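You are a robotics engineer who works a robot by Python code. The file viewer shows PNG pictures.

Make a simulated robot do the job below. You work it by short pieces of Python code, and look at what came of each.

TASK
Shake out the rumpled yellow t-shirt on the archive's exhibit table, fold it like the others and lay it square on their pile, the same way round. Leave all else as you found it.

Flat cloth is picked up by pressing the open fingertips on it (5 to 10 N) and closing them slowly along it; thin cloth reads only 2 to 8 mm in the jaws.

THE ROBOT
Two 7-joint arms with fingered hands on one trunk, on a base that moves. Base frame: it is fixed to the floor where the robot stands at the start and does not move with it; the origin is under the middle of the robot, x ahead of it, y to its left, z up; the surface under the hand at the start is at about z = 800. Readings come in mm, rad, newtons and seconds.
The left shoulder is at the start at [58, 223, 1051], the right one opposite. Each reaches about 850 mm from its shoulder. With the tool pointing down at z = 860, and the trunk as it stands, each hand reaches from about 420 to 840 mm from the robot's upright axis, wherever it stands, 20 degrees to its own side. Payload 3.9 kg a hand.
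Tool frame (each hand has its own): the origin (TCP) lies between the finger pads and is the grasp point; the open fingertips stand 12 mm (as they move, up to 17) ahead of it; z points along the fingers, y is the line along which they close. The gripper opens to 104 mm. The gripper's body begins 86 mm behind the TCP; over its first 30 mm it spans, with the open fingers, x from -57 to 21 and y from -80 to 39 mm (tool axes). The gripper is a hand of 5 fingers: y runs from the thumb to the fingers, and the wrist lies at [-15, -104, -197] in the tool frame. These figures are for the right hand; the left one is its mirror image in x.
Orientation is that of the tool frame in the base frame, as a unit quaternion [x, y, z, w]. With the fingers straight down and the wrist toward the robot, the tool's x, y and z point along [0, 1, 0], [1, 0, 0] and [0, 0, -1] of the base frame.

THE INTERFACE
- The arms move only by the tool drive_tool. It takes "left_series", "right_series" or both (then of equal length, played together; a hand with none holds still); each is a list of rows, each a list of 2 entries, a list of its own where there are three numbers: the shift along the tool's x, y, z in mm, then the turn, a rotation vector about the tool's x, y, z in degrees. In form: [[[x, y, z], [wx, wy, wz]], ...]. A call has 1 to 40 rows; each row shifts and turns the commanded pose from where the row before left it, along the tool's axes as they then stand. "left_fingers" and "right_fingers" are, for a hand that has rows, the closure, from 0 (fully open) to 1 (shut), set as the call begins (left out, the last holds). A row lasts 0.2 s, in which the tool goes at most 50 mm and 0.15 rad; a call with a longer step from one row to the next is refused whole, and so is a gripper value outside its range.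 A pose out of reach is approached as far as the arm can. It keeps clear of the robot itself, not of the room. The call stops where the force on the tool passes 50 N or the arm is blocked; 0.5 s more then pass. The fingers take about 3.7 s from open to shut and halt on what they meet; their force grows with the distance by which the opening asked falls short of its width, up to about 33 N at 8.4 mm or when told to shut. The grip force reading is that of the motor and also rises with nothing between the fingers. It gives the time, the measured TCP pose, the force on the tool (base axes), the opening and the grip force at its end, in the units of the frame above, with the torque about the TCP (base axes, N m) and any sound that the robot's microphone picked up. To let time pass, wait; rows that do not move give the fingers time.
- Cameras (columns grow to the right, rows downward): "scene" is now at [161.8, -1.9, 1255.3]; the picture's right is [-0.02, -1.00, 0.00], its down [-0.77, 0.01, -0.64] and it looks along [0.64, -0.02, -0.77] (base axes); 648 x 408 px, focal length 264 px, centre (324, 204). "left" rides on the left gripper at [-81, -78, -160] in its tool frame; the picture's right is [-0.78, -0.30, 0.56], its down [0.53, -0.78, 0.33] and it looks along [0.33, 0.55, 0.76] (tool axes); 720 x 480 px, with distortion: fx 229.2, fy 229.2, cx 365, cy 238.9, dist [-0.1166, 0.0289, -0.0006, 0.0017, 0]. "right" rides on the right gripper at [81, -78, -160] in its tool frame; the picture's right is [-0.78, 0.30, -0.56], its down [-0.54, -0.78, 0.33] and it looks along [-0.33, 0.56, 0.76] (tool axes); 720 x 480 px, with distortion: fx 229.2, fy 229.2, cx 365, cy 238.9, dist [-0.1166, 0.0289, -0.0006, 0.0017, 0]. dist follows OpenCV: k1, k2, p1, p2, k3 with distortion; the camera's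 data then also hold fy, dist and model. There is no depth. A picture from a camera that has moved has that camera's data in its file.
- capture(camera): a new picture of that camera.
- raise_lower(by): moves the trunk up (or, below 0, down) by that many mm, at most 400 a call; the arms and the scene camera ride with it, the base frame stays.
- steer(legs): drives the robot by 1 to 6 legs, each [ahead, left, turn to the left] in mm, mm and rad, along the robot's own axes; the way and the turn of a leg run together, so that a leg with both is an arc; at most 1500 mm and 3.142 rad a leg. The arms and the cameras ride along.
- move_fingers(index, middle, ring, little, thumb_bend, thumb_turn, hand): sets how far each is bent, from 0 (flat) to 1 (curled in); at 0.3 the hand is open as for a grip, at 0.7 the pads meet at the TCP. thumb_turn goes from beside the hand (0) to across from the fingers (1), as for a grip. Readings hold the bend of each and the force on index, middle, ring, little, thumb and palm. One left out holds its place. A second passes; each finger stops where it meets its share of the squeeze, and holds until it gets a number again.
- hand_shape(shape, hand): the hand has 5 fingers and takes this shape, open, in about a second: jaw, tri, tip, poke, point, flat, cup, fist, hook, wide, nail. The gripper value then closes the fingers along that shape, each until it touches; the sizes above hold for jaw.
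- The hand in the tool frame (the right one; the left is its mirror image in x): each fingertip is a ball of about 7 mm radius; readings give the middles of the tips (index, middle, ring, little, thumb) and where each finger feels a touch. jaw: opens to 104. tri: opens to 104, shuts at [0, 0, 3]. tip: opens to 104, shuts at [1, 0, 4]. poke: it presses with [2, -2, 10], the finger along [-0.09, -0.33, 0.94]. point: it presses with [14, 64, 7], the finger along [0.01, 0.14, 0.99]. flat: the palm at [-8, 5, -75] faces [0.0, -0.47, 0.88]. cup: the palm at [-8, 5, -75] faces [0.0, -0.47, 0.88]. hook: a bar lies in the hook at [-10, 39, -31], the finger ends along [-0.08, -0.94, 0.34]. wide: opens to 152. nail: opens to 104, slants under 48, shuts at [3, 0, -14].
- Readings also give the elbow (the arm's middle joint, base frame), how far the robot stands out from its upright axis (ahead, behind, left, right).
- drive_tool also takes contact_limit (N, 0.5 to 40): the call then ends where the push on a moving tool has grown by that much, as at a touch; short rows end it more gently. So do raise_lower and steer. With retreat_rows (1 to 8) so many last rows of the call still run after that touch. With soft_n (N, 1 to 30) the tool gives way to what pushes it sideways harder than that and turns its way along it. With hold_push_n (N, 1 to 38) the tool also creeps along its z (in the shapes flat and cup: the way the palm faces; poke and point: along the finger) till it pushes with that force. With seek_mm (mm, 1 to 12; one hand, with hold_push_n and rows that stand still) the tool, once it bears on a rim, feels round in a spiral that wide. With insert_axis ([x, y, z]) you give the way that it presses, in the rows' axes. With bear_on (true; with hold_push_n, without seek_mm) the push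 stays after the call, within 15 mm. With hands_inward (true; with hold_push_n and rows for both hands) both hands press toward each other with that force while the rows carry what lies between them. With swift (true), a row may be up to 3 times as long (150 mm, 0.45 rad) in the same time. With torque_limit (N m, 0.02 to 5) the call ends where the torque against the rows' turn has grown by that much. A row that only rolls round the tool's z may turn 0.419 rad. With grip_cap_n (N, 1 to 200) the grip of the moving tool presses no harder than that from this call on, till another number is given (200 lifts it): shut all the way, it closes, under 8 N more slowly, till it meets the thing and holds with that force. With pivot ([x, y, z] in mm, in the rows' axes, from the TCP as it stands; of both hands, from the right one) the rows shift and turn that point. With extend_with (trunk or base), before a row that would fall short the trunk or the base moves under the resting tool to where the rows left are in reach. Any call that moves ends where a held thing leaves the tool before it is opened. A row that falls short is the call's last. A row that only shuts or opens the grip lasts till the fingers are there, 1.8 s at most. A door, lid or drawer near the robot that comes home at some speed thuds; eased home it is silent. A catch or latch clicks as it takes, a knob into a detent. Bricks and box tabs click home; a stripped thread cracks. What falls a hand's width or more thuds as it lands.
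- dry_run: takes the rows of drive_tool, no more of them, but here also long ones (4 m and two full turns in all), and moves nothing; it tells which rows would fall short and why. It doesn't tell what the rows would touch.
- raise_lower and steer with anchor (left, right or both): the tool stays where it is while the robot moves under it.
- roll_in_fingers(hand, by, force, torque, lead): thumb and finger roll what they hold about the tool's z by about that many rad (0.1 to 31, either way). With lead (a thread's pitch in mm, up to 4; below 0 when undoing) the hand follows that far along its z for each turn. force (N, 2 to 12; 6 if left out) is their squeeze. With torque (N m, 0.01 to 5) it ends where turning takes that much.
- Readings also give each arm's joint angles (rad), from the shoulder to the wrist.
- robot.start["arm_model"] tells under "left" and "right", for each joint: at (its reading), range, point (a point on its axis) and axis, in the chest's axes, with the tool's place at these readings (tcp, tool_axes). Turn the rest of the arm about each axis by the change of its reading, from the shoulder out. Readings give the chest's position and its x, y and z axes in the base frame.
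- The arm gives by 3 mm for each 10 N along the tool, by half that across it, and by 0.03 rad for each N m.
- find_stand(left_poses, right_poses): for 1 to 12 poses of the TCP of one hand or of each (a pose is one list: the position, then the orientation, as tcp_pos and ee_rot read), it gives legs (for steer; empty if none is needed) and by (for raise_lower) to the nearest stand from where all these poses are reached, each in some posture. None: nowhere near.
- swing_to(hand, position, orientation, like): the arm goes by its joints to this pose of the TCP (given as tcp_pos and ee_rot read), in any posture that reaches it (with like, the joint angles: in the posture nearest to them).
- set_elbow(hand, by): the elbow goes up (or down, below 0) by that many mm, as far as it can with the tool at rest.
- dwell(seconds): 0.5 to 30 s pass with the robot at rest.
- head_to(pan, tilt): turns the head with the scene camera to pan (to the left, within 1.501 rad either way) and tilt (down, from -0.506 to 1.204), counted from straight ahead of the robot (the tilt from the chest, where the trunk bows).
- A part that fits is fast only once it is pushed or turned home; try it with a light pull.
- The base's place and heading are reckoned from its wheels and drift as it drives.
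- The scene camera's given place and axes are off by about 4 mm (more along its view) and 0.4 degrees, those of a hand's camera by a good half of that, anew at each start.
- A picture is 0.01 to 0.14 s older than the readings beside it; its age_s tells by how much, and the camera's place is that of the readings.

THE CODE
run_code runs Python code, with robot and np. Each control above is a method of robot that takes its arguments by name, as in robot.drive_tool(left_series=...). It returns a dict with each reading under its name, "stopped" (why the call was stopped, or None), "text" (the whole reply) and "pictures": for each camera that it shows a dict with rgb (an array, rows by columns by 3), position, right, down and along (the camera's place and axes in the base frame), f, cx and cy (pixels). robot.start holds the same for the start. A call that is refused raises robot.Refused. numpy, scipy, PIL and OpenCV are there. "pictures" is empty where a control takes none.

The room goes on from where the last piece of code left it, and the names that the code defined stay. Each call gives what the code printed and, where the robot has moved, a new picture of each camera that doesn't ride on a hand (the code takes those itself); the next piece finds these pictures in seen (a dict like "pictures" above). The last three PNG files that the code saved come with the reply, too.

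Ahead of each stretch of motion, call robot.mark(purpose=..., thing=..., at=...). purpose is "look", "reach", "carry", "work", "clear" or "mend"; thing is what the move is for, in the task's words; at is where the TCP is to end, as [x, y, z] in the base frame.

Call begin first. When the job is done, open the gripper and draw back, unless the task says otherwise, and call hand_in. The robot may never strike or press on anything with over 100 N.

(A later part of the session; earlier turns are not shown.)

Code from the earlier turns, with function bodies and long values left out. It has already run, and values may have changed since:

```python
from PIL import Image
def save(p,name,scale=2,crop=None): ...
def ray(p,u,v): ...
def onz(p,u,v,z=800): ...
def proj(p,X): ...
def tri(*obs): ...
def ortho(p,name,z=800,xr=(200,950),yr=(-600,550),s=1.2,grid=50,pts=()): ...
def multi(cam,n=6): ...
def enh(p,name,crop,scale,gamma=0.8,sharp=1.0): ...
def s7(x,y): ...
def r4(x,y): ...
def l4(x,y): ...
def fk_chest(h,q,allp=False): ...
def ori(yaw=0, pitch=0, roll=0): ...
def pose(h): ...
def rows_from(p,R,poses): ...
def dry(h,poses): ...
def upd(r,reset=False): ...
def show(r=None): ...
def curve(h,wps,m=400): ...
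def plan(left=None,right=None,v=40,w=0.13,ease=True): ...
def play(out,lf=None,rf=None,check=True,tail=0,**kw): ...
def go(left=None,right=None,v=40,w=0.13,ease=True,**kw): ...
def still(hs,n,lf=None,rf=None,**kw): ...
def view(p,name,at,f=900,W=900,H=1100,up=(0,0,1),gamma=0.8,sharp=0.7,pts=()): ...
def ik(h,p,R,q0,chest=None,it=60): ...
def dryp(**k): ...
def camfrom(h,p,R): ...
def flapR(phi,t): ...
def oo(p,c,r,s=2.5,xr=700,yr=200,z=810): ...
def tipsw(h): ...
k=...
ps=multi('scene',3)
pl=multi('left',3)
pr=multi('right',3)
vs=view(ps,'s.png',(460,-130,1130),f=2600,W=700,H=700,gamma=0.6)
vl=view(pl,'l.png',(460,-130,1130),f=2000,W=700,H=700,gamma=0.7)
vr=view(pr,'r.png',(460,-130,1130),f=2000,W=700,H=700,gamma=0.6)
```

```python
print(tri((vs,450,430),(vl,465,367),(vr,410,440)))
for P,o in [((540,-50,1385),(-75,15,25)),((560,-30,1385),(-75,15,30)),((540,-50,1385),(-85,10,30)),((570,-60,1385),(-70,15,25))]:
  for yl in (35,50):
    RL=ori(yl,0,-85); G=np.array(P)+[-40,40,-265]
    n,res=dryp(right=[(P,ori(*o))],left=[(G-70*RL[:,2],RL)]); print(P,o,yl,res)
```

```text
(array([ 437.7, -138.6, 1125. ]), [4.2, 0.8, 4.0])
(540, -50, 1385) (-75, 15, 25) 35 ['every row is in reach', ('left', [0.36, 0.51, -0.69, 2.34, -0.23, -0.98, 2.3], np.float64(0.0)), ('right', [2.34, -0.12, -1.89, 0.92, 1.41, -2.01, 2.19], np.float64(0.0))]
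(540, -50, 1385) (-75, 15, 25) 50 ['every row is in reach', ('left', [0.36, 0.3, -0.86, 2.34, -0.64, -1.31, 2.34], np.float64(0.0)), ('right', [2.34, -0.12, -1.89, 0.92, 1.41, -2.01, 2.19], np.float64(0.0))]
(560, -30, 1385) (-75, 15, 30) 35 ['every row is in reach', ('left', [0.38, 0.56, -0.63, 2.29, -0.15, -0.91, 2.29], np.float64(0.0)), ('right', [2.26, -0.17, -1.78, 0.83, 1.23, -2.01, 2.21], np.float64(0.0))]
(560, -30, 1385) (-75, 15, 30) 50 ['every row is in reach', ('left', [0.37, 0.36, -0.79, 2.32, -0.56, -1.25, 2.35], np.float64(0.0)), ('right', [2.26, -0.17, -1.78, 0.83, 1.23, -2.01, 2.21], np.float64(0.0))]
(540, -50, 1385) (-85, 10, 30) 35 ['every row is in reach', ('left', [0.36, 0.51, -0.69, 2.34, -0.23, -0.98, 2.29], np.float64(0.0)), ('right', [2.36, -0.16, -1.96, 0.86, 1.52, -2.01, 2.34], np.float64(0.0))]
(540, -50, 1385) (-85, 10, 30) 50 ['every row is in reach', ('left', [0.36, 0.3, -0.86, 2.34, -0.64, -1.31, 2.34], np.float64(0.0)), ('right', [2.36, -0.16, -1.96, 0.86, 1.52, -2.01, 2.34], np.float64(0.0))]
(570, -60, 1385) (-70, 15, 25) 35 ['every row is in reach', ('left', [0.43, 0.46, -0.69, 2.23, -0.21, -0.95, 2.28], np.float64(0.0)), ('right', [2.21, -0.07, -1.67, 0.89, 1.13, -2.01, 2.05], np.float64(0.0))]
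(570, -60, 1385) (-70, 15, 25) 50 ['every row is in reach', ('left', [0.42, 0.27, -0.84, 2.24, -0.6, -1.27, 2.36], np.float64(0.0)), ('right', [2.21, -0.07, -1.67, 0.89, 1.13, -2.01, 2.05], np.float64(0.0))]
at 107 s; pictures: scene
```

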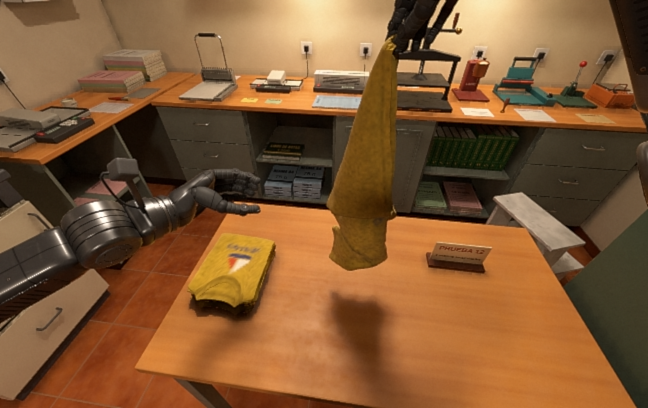

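```python
robot.mark(purpose='reach',thing='second hem corner of the yellow t-shirt',at=[410,50,1120])
k=dict(right=[((535,-70,1388),ori(-80,12,28))],left=[((410,55,1122),ori(35,0,-85))],w=0.09)
print(dryp(**k)); r=go(**k,tail=8)
import time
ps=multi('scene',1);pl=multi('left',1);pr=multi('right',1)
vs=view(ps,'s.png',(500,-30,1130),f=1600,W=800,H=900,gamma=0.6)
vl=view(pl,'l.png',(500,-30,1130),f=900,W=900,H=900,gamma=0.7)
vr=view(pr,'r.png',(500,-30,1130),f=1100,W=800,H=800,gamma=0.6)
```

```text
(18, ['every row is in reach', ('left', [0.23, 0.56, -0.69, 2.49, -0.32, -1.02, 2.31], np.float64(0.0)), ('right', [2.37, -0.06, -1.91, 1.0, 1.47, -2.01, 2.3], np.float64(0.0))])
left [ 409.    55.3 1122.7] err [-1.   0.3  0.7] F [ 0.  -0.5 -0.3] w 56.7 g 0.1 [0.0, 0.0, 0.0, 0.0, 0.0, 0.0] q [0.234, 0.565, -0.707, 2.496, -0.333, -1.026, 2.325]
right [ 535.6  -70.2 1387.3] err [ 0.6 -0.2 -0.7] F [-0.1  0.1 -0.3] w 0.0 g 33.1 [0.1, 0.1, 0.0, 0.0, 0.1, 0.0] q [2.382, -0.056, -1.925, 1.009, 1.487, -2.0, 2.311]
t 113.4 chest [-27.6, 1.3, 1241.9]
at 114 s; pictures: scene, s.png, l.png, r.png
```

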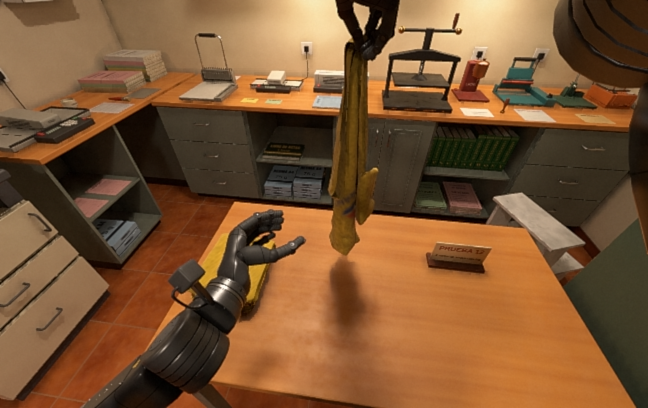

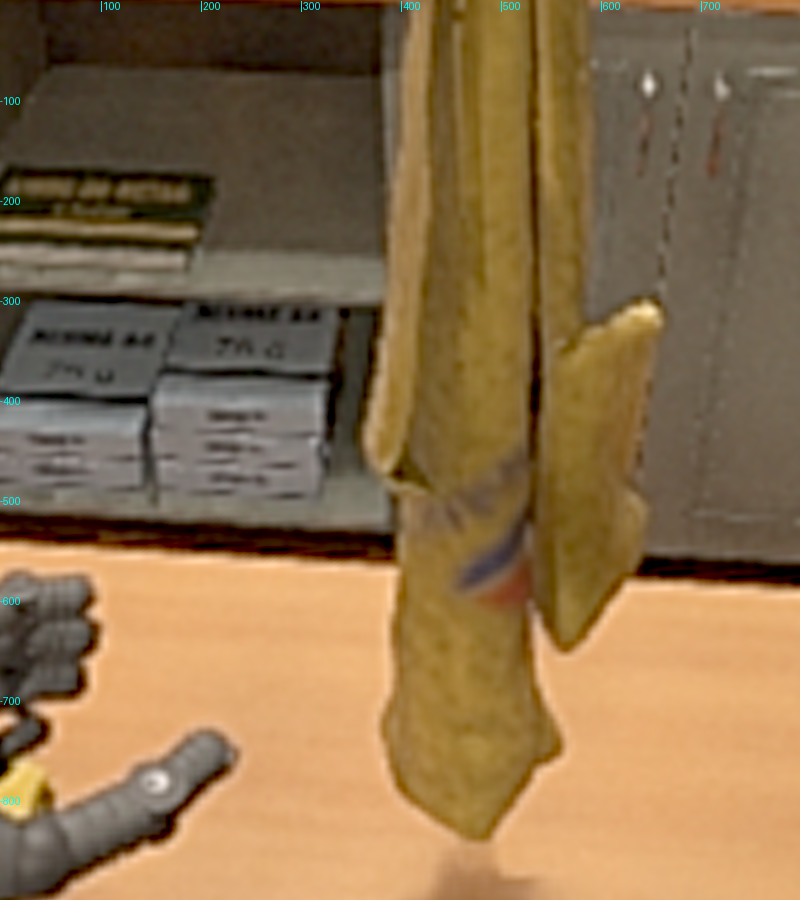

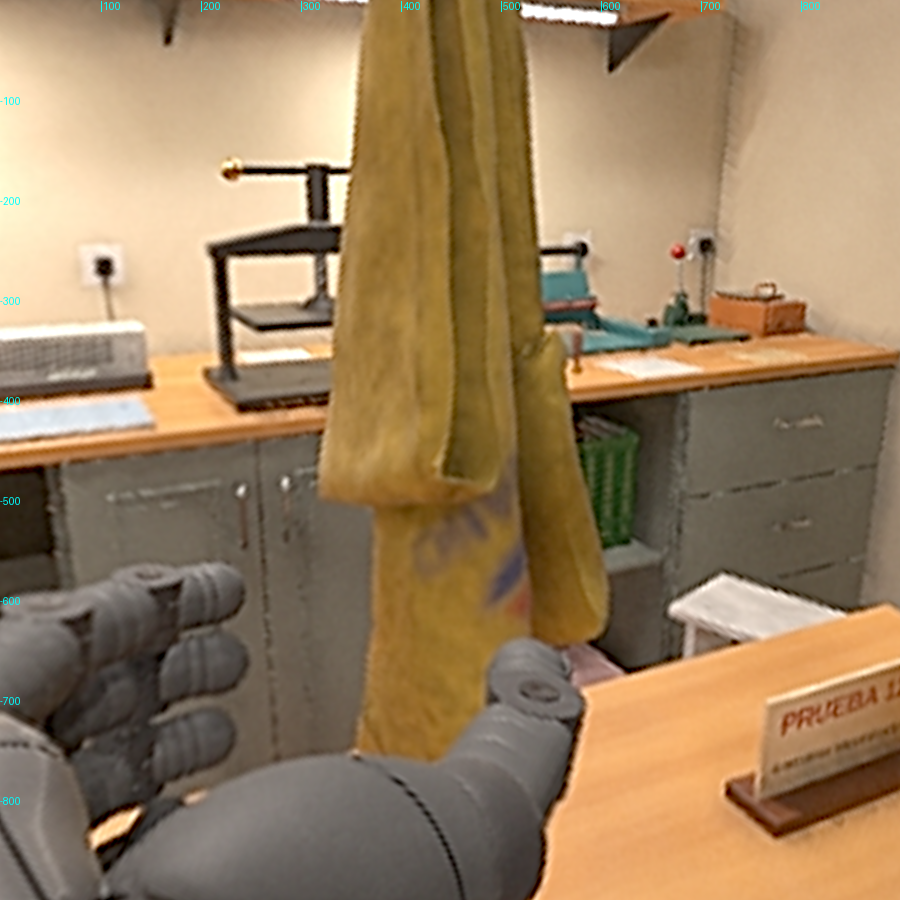

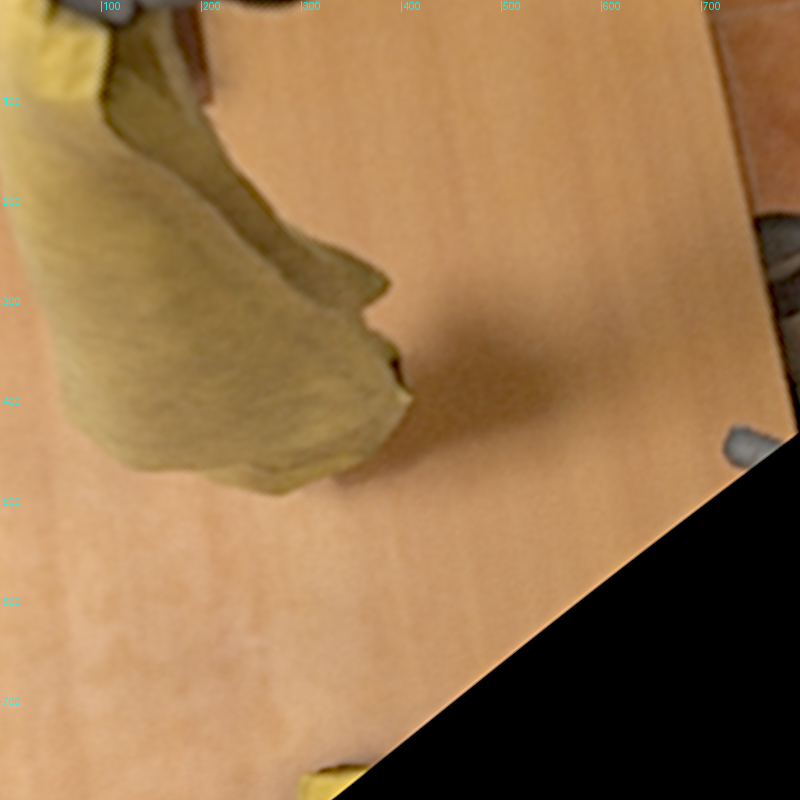

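```python
print('corner',tri((vs,392,478),(vl,443,478),(vr,410,398)))
print('front lip',tri((vs,435,492),(vl,498,488),(vr,398,350)))
print('far end',tri((vs,366,440),(vl,320,490),(vr,130,468)))
ims=[]
for i in range(6):
    p=robot.capture(camera='left')['pictures']['left']
    ims.append(view(p,None,(500,-30,1130),f=900,W=300,H=400,gamma=0.7)['rgb']); time.sleep(0.25)
Image.fromarray(np.hstack(ims)).save('seq.png')
```

```text
corner (array([ 496.7,  -27.9, 1121.5]), [1.0, 2.5, 3.2])
front lip (array([ 494.1,  -46.4, 1115.9]), [5.0, 1.0, 5.4])
far end (array([ 610.3,  -35. , 1071.5]), [21.2, 11.4, 13.5])
at 114 s; pictures: seq.png
```

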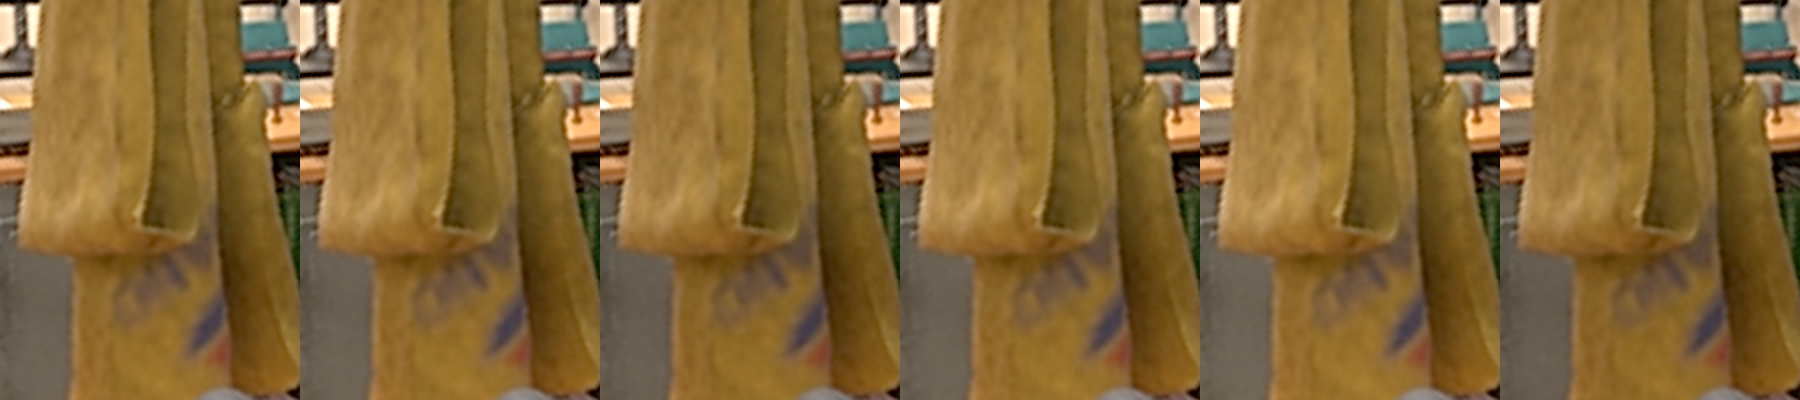

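```python
print('print fold',tri((vs,490,560),(vl,505,572)),tri((vs,470,500),(vl,465,535)))
RG=ori(62,0,-85); G=np.array([510,-37,1132.])
robot.mark(purpose='reach',thing='second hem corner of the yellow t-shirt',at=G.tolist())
k=dict(left=[(G-np.array([50,-6,0]),RG),(G,RG)],v=22)
print(dryp(**k)); r=go(**k,lf=0.62,tail=1)
print(tipsw('left'))
ps=multi('scene',1);pl=multi('left',1);pr=multi('right',1)
vl=view(pl,'l.png',(500,-30,1130),f=900,W=900,H=900,gamma=0.7)
vr=view(pr,'r.png',(500,-30,1130),f=1500,W=800,H=800,gamma=0.6)
```

```text
print fold (array([ 508.7,  -62.7, 1072.4]), [1.5, 1.5]) (array([ 529.2,  -57.7, 1082.8]), [0.6, 0.6])
(8, ['every row is in reach', ('left', [0.45, -0.11, -0.86, 1.92, -0.94, -1.35, 2.35], np.float64(0.0))])
left [ 509.3  -37.8 1132.3] err [-0.7 -0.8  0.3] F [ 0.  -0.1  0.1] w 40.9 g 0.1 [0.0, 0.1, 0.1, 0.0, 0.0, 0.0] q [0.579, -0.007, -0.984, 1.934, -0.848, -1.496, 2.461]
right [ 535.7  -71.6 1387.1] err [ 0.7 -1.6 -0.9] F [-0.1  0.  -0.5] w 0.0 g 33.1 [0.0, 0.0, 0.1, 0.0, 0.1, 0.0] q [2.384, -0.056, -1.925, 1.011, 1.487, -2.002, 2.309]
t 116.0 chest [-27.0, -0.1, 1241.3]
[[ 525.3  -15.7 1137.5]
 [ 525.1  -15.6 1121.1]
 [ 519.7  -12.4 1104.3]
 [ 509.2   -5.1 1090.4]
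 [ 497.8  -63.5 1132.4]]
at 116 s; pictures: scene, l.png, r.png
```

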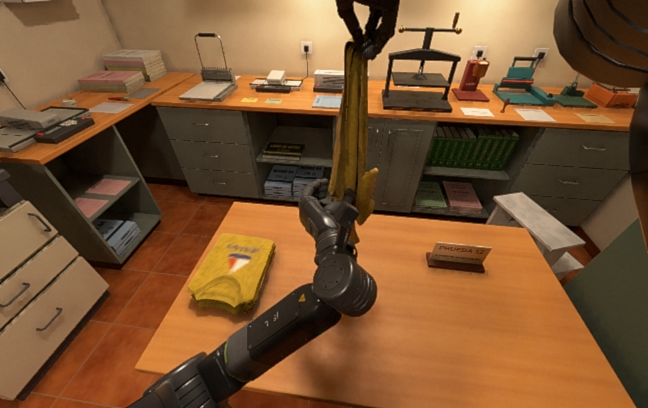

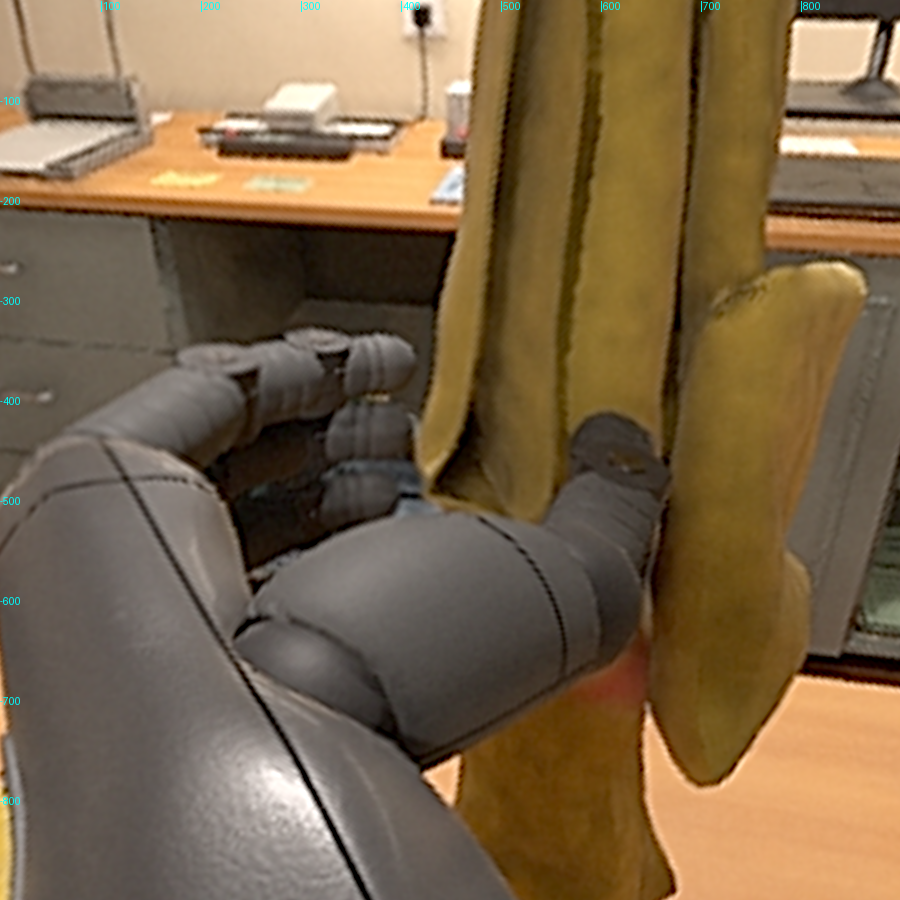

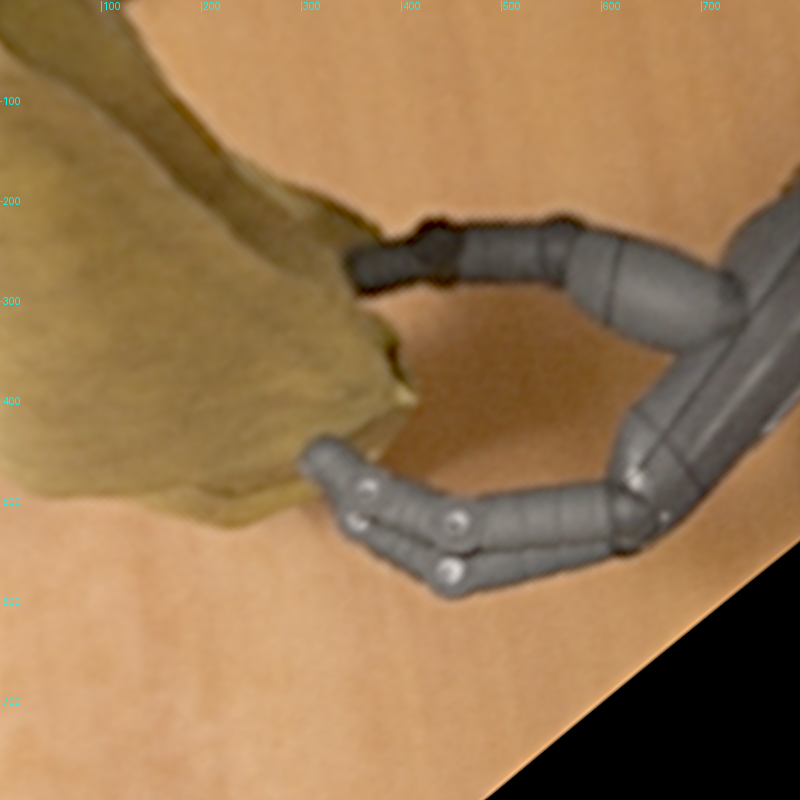

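```python
r=still(['left'],7,lf=1.0)
robot.mark(purpose='work',thing='yellow t-shirt, spread by its hem corners',at=[520,70,1340])
Lw=[];Rw=[]
for s in (.25,.5,.75,1):
    pR=np.array([535,-70,1388.])*(1-s)+np.array([500,-170,1345.])*s
    th=np.radians(8+82*s); d=np.array([-0.1*(1-s)+0.15*s,np.sin(th),-np.cos(th)]); d/=np.linalg.norm(d)
    Lw.append((pR+d*(250-10*s),ori(62-80*s,25*s,-85+70*s)))
    Rw.append((pR,ori(-80+85*s,12+13*s,28-13*s)))
k=dict(left=Lw,right=Rw,v=30,w=0.11)
print(dryp(**k)); r=go(**k,tail=2)
ps=multi('scene',1);pl=multi('left',1);pr=multi('right',1)
vs=view(ps,'s.png',(520,-50,1130),f=1000,W=1000,H=1100,gamma=0.65)
vl=view(pl,'l.png',(520,-50,1260),f=500,W=900,H=900,gamma=0.8)
vr=view(pr,'r.png',(520,-50,1260),f=500,W=900,H=900,gamma=0.65)
```

```text
left [ 509.6  -37.8 1132. ] err [-0.4 -0.8  0. ] F [-0.3 -0.2  0. ] w 0.0 g 33.3 [0.0, 0.0, 0.1, 0.0, 0.1, 0.0] q [0.578, -0.007, -0.984, 1.932, -0.846, -1.494, 2.461]
right [ 536.4  -71.7 1386.9] err [ 1.4 -1.7 -1.1] F [-0.1  0.1 -0.7] w 0.0 g 32.8 [0.1, 0.1, 0.0, 0.0, 0.1, 0.0] q [2.382, -0.056, -1.925, 1.007, 1.487, -2.0, 2.309]
t 120.0 chest [-26.8, -0.0, 1241.4]
(16, ['every row is in reach', ('left', [1.46, 0.38, -0.58, 1.73, 0.87, -1.61, 0.75], np.float64(0.0)), ('right', [2.38, 0.93, -1.8, 1.94, 1.34, -1.04, 1.23], np.float64(0.0))])
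left [ 535.5   68.  1345.1] err [-0.1  0.7  0.1] F [ 0.  -0.3 -0.4] w 0.0 g 33.2 [0.0, 0.1, 0.0, 0.0, 0.0, 0.0] q [1.482, 0.407, -0.609, 1.742, 0.894, -1.59, 0.785]
right [ 500.2 -170.2 1344.8] err [ 0.2 -0.2 -0.2] F [ 0.   0.2 -0.2] w 0.0 g 32.9 [0.0, 0.0, 0.1, 0.1, 0.1, 0.0] q [2.386, 0.934, -1.792, 1.939, 1.347, -1.049, 1.232]
t 125.3 chest [-26.6, -0.6, 1241.5]
at 127 s; pictures: scene, s.png, l.png, r.png
```

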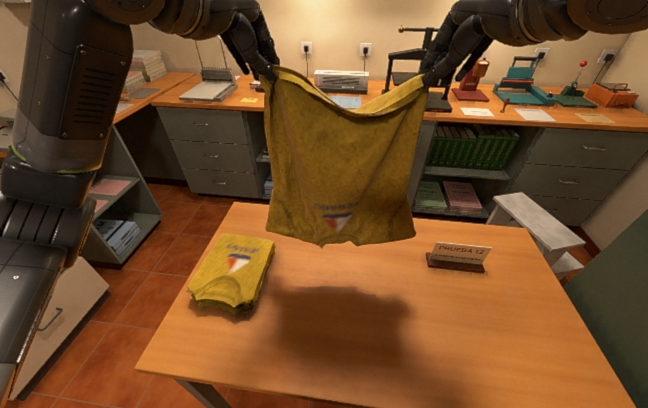

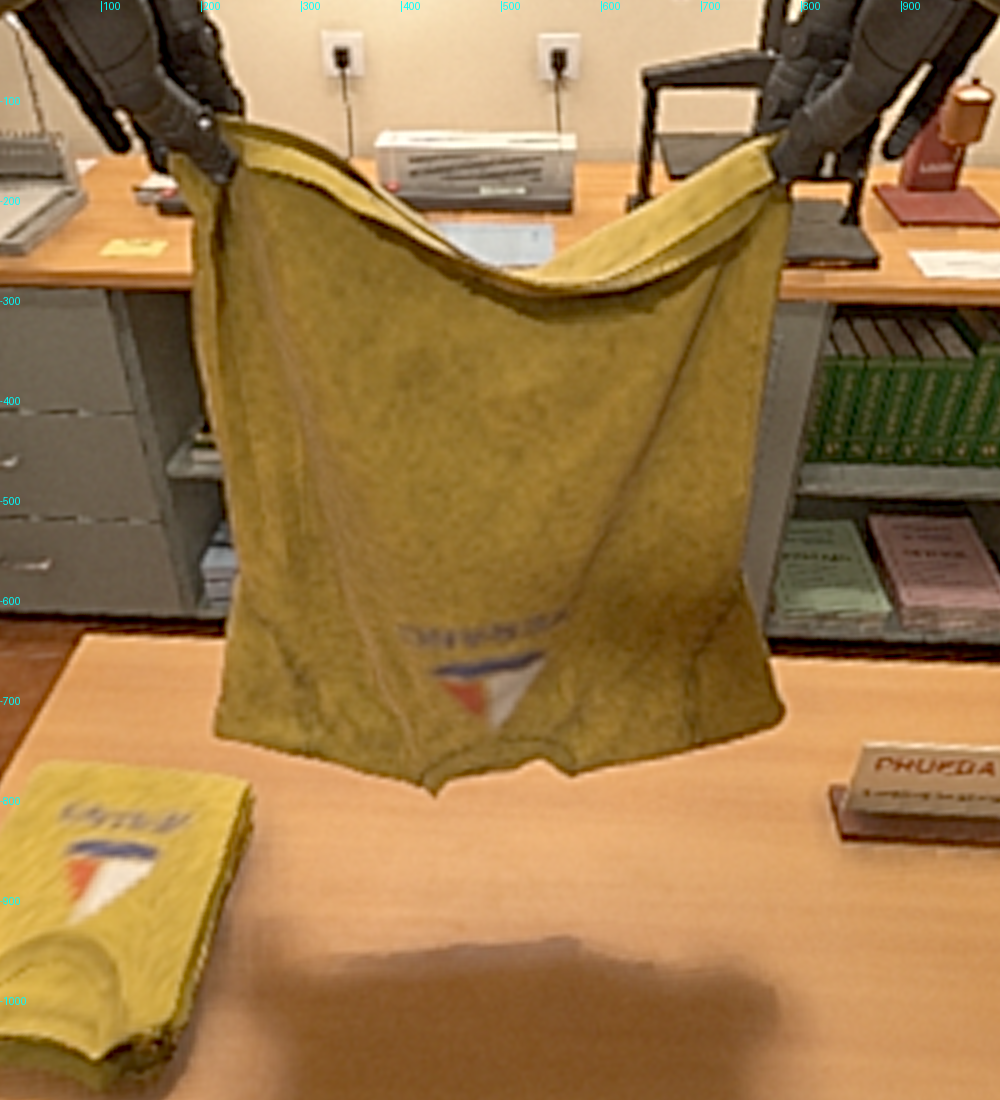

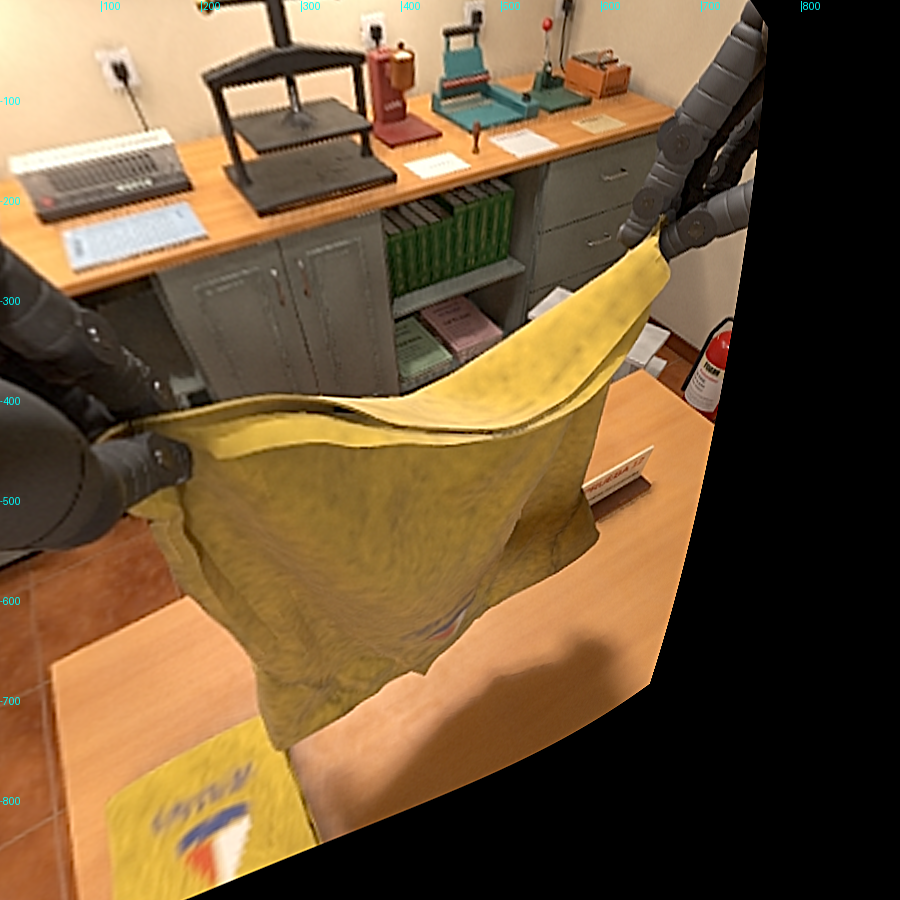

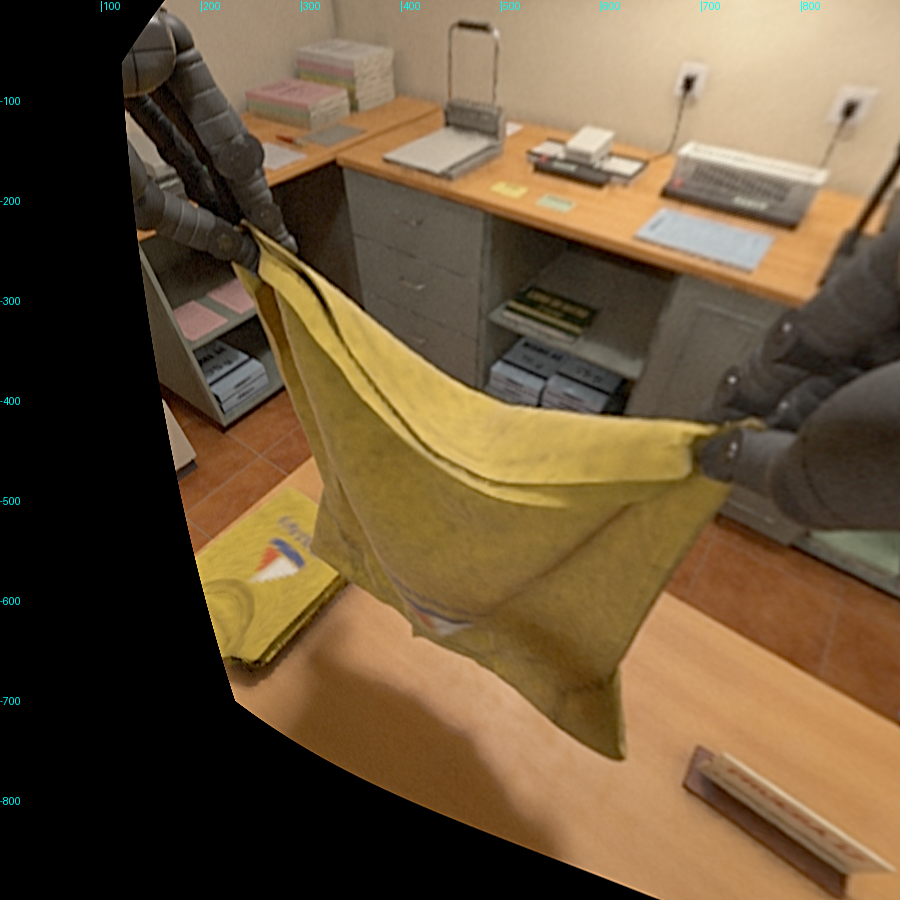

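```python
TH=np.radians(-10); U=np.array([np.cos(TH),np.sin(TH),0]); V=np.array([-np.sin(TH),np.cos(TH),0]); Z=np.array([0,0,1.])
def uv(u,v,z): return u*U+v*V+z*Z
def touv(p): return np.array([p@U,p@V,p[2]])
print(touv(pose('left')[0]),touv(pose('right')[0]))
r=go(left=[(uv(518,185,1345),ori(-18,25,-15))],right=[(uv(520,-110,1345),ori(0,25,15))],v=4,ease=False,contact_limit=2.0)
print(np.linalg.norm(pose('left')[0]-pose('right')[0]))
ps=multi('scene',1);pl=multi('left',1);pr=multi('right',1)
vs=view(ps,'s.png',(520,-50,1130),f=1000,W=1000,H=1100,gamma=0.65)
for n,p in [('pile',[651.4,304.6,851]),('',[609.6,132.2,857]),('',[424,166.9,853]),('',[465.3,343.8,849]),('',[408.7,207.6,848]),('',[430.3,308.7,845]),('sign',[549,-323,800]),('',[600,-336,800]),('table',[295,412,800]),('',[179,-446,800]),('',[863,326,800]),('',[697,-715,800])]: print(n,touv(np.array(p)))
```

```text
[ 515.6  160.  1345.1] [ 522.2  -80.8 1344.8]
left [ 541.3   92.2 1344.7] err [-1.  -0.  -0.3] F [-0.5 -0.7 -0.3] w 0.0 g 33.0 [0.0, 0.0, 0.0, 0.0, 0.0, 0.0] q [1.466, 0.45, -0.578, 1.73, 0.927, -1.574, 0.733]
right [ 492.5 -198.2 1344.4] err [-0.5  0.4 -0.6] F [0.1 1.1 0. ] w 0.0 g 32.5 [0.0, 0.1, 0.0, 0.1, 0.1, 0.0] q [2.435, 0.979, -1.826, 1.976, 1.321, -1.114, 1.274]
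t 131.3 chest [-26.9, -0.7, 1241.4]
294.4718832078879
pile [588.6 413.1 851. ]
 [577.4 236.  857. ]
 [388.6 238.  853. ]
 [398.5 419.4 849. ]
 [366.4 275.4 848. ]
 [370.2 378.7 845. ]
sign [ 596.7 -222.8  800. ]
 [ 649.2 -226.7  800. ]
table [219. 457. 800.]
 [ 253.7 -408.1  800. ]
 [793.3 470.9 800. ]
 [ 810.6 -583.1  800. ]
at 132 s; pictures: scene, s.png
```

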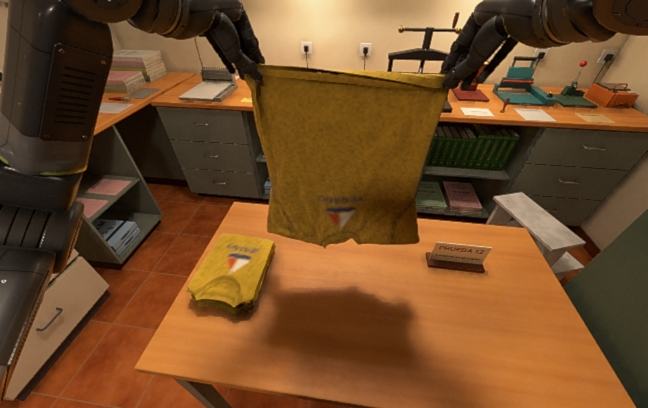

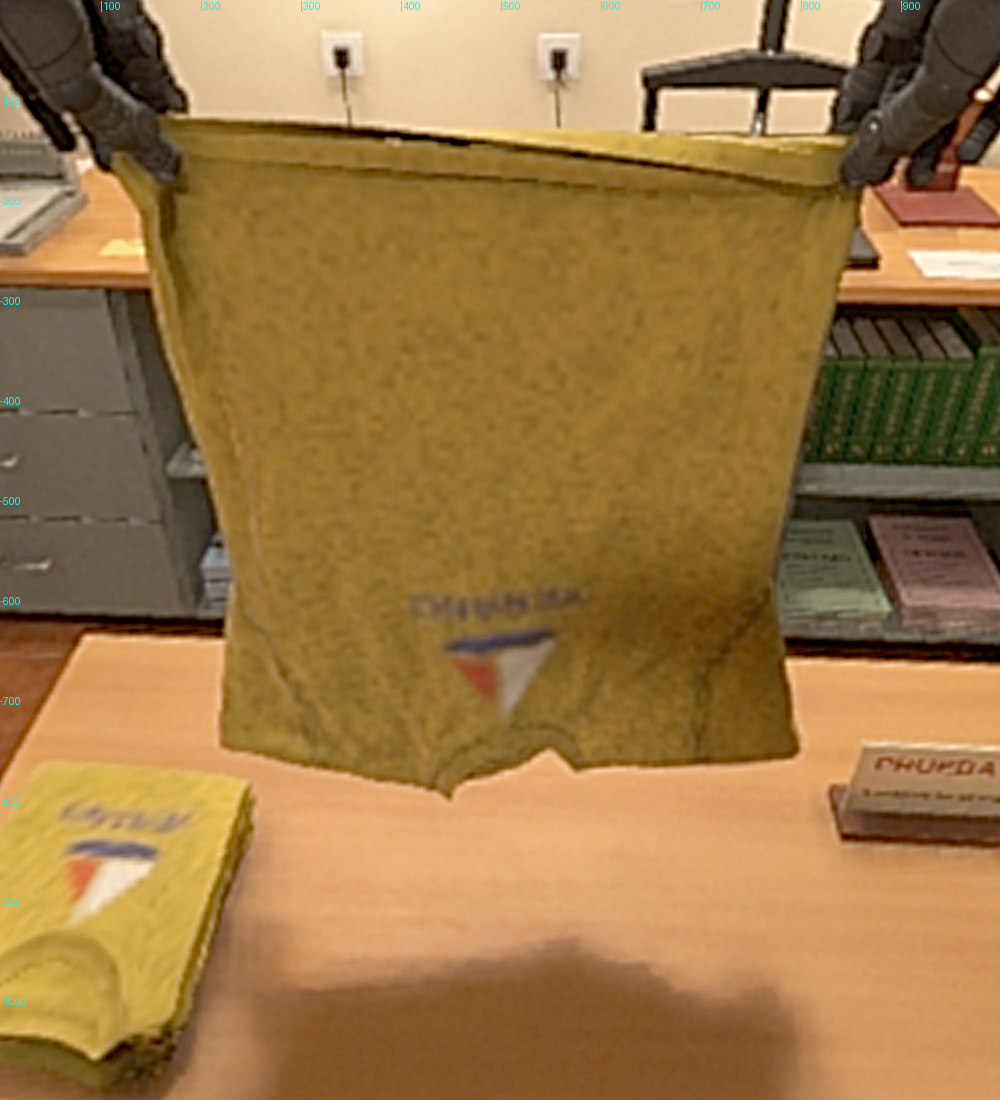

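```python
robot.mark(purpose='work',thing='shake out the yellow t-shirt',at=uv(520,170,1345).tolist())
HW=145.5
def pair(u,z,vc=25,pitch=25,hw=None):
    hw=hw or HW
    return (uv(u,vc+hw,z),ori(-20,pitch,-12)),(uv(u,vc-hw,z),ori(0,pitch,12))
seq=[(535,1375),(590,1440),(590,1440),(500,1335),(500,1335),(590,1440),(590,1440),(500,1335),(500,1335),(520,1345)]
PP=[pair(u,z,30,25 if z<1400 else 35) for u,z in seq]
out={'left':[p[0] for p in PP],'right':[p[1] for p in PP]}
r=play(out,swift=True,tail=5); show(r)
ps=multi('scene',1);pl=multi('left',1);pr=multi('right',1)
vs=view(ps,'s.png',(520,-50,1130),f=1000,W=1000,H=1100,gamma=0.65)
vl=view(pl,'l.png',(520,-50,1160),f=600,W=900,H=900,gamma=0.8)
vr=view(pr,'r.png',(520,-50,1160),f=600,W=900,H=900,gamma=0.65)
```

```text
left [ 541.6   82.7 1344.9] err [-1.   0.2 -0.1] F [ 0.  -0.9 -0.5] w 0.0 g 33.2 [0.0, 0.0, 0.1, 0.1, 0.0, 0.0] q [1.487, 0.429, -0.6, 1.712, 0.927, -1.574, 0.677]
right [ 491.9 -203.9 1343.9] err [-0.1  0.1 -1.1] F [ 0.1  0.8 -0.1] w 0.0 g 32.3 [0.1, 0.0, 0.0, 0.0, 0.0, 0.0] q [2.442, 0.976, -1.829, 1.974, 1.316, -1.136, 1.241]
t 135.7 chest [-26.9, -0.8, 1240.8]
at 137 s; pictures: scene, s.png, l.png, r.png
```

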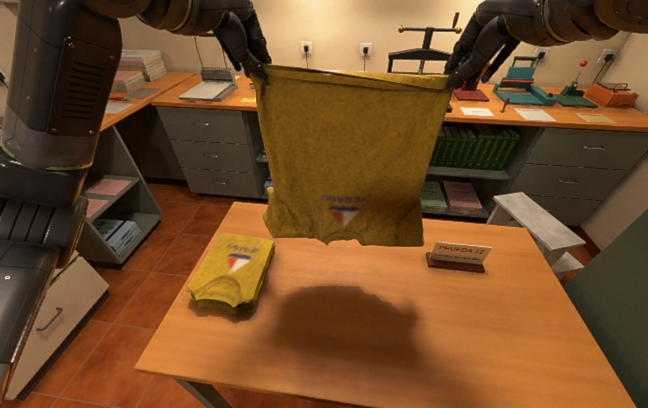

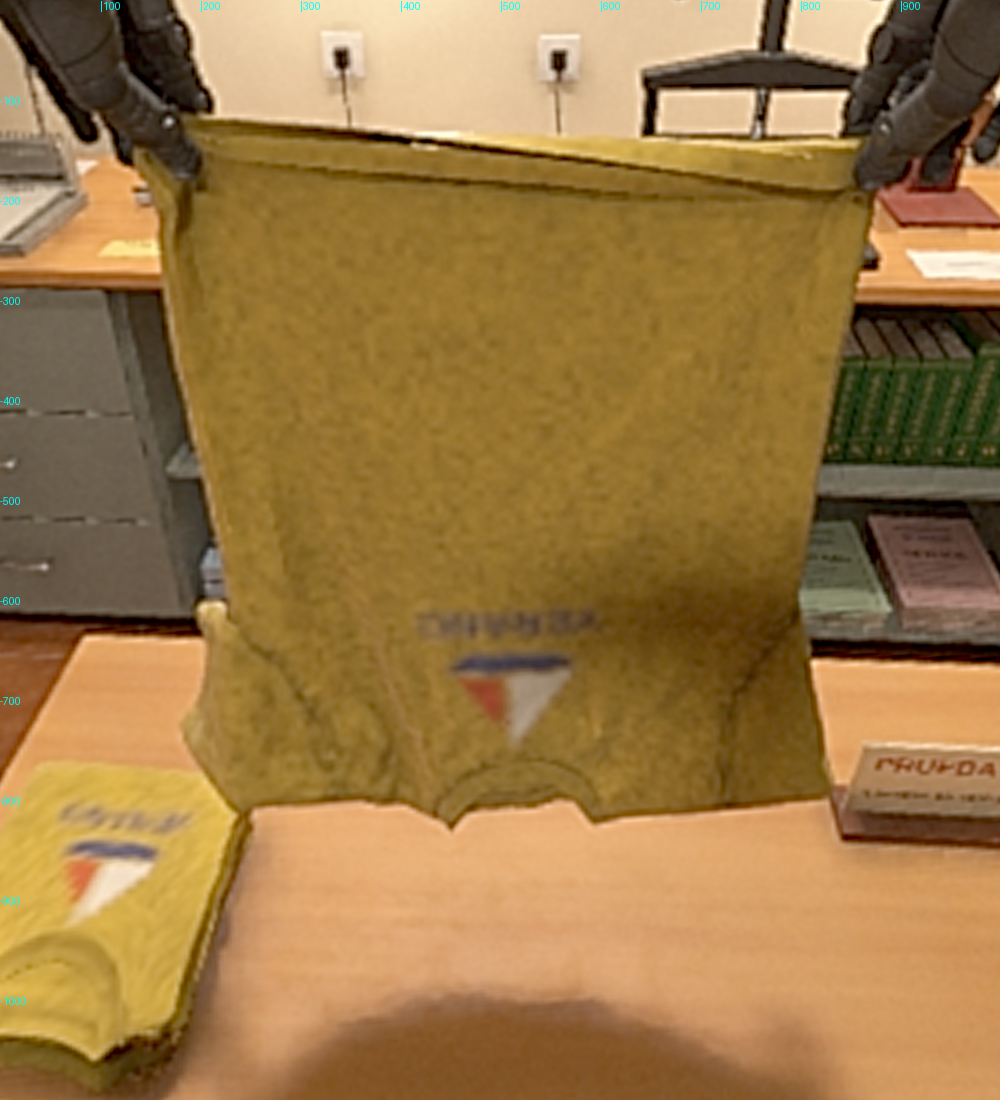

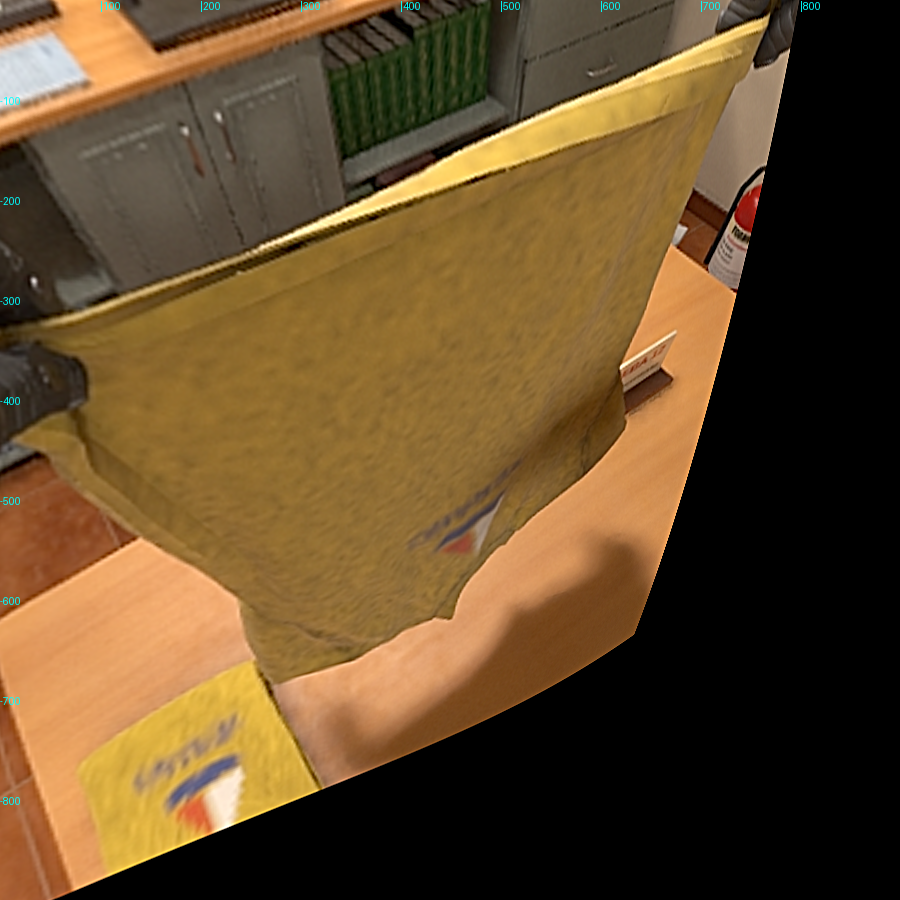

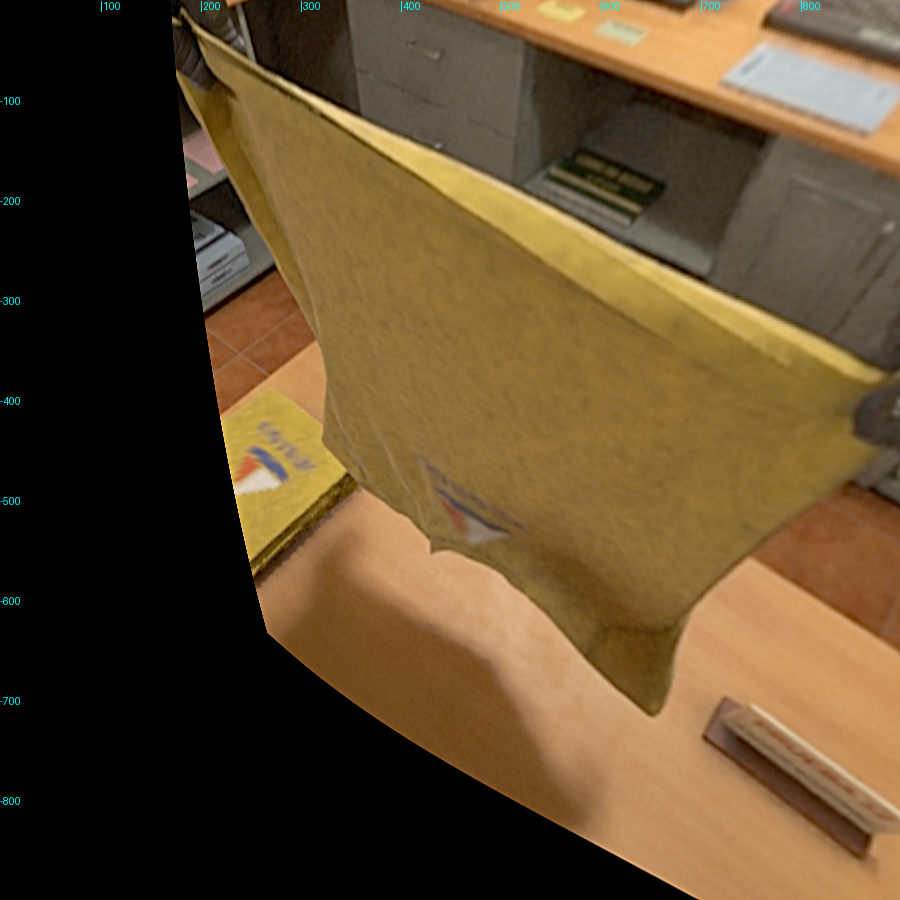

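```python
robot.mark(purpose='carry',thing='yellow t-shirt, laid flat face down',at=uv(335,170,826).tolist())
def pairs(L): 
    P=[pair(*a) for a in L]; return dict(left=[p[0] for p in P],right=[p[1] for p in P])
k=pairs([(680,1340,27,40),(785,1290,25,50)])
print(dryp(**k,v=22))
k2=pairs([(680,1340,27,40),(785,1290,25,50),(765,1235,25,50),(690,1150,25,48),(540,1000,25,42),(400,875,25,38),(338,828,25,35)])
print(dryp(**k2,v=30))
```

```text
(13, ['every row is in reach', ('left', [1.48, 0.05, -0.69, 0.65, 0.69, -0.46, 0.27], np.float64(0.0)), ('right', [1.88, 0.69, -1.81, 1.25, 0.4, -0.54, 1.62], np.float64(0.0))])
(33, ['every row is in reach', ('left', [-0.33, 0.48, -0.42, 2.05, -0.22, -0.3, 0.73], np.float64(0.0)), ('right', [0.76, 0.91, -2.1, 2.16, -0.91, -1.52, 2.27], np.float64(0.0))])
at 138 s; pictures: scene
```

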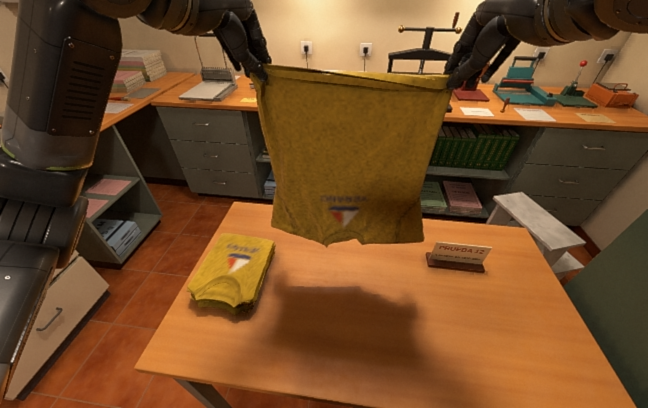

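```python
r=go(**k,v=22,tail=6)
ps=multi('scene',1);pl=multi('left',1);pr=multi('right',1)
c=uv(780,25,1000)
vs=view(ps,'s.png',c,f=1500,W=1000,H=900,gamma=0.65)
vl=view(pl,'l.png',c,f=800,W=900,H=900,gamma=0.8)
vr=view(pr,'r.png',c,f=800,W=900,H=900,gamma=0.65)
```

```text
left [ 802.4   31.3 1290.5] err [-0.3 -0.3  0.5] F [-0.1 -0.8 -0.1] w 0.0 g 32.3 [0.1, 0.1, 0.0, 0.1, 0.0, 0.1] q [1.471, 0.061, -0.688, 0.71, 0.649, -0.487, 0.325]
right [ 752.7 -255.3 1289.1] err [ 0.6 -0.3 -0.9] F [ 0.   0.7 -0.1] w 0.0 g 33.6 [0.1, 0.0, 0.0, 0.0, 0.1, 0.1] q [1.892, 0.7, -1.81, 1.274, 0.412, -0.548, 1.613]
t 145.1 chest [-24.7, -1.3, 1241.1]
at 146 s; pictures: scene, s.png, l.png, r.png
```

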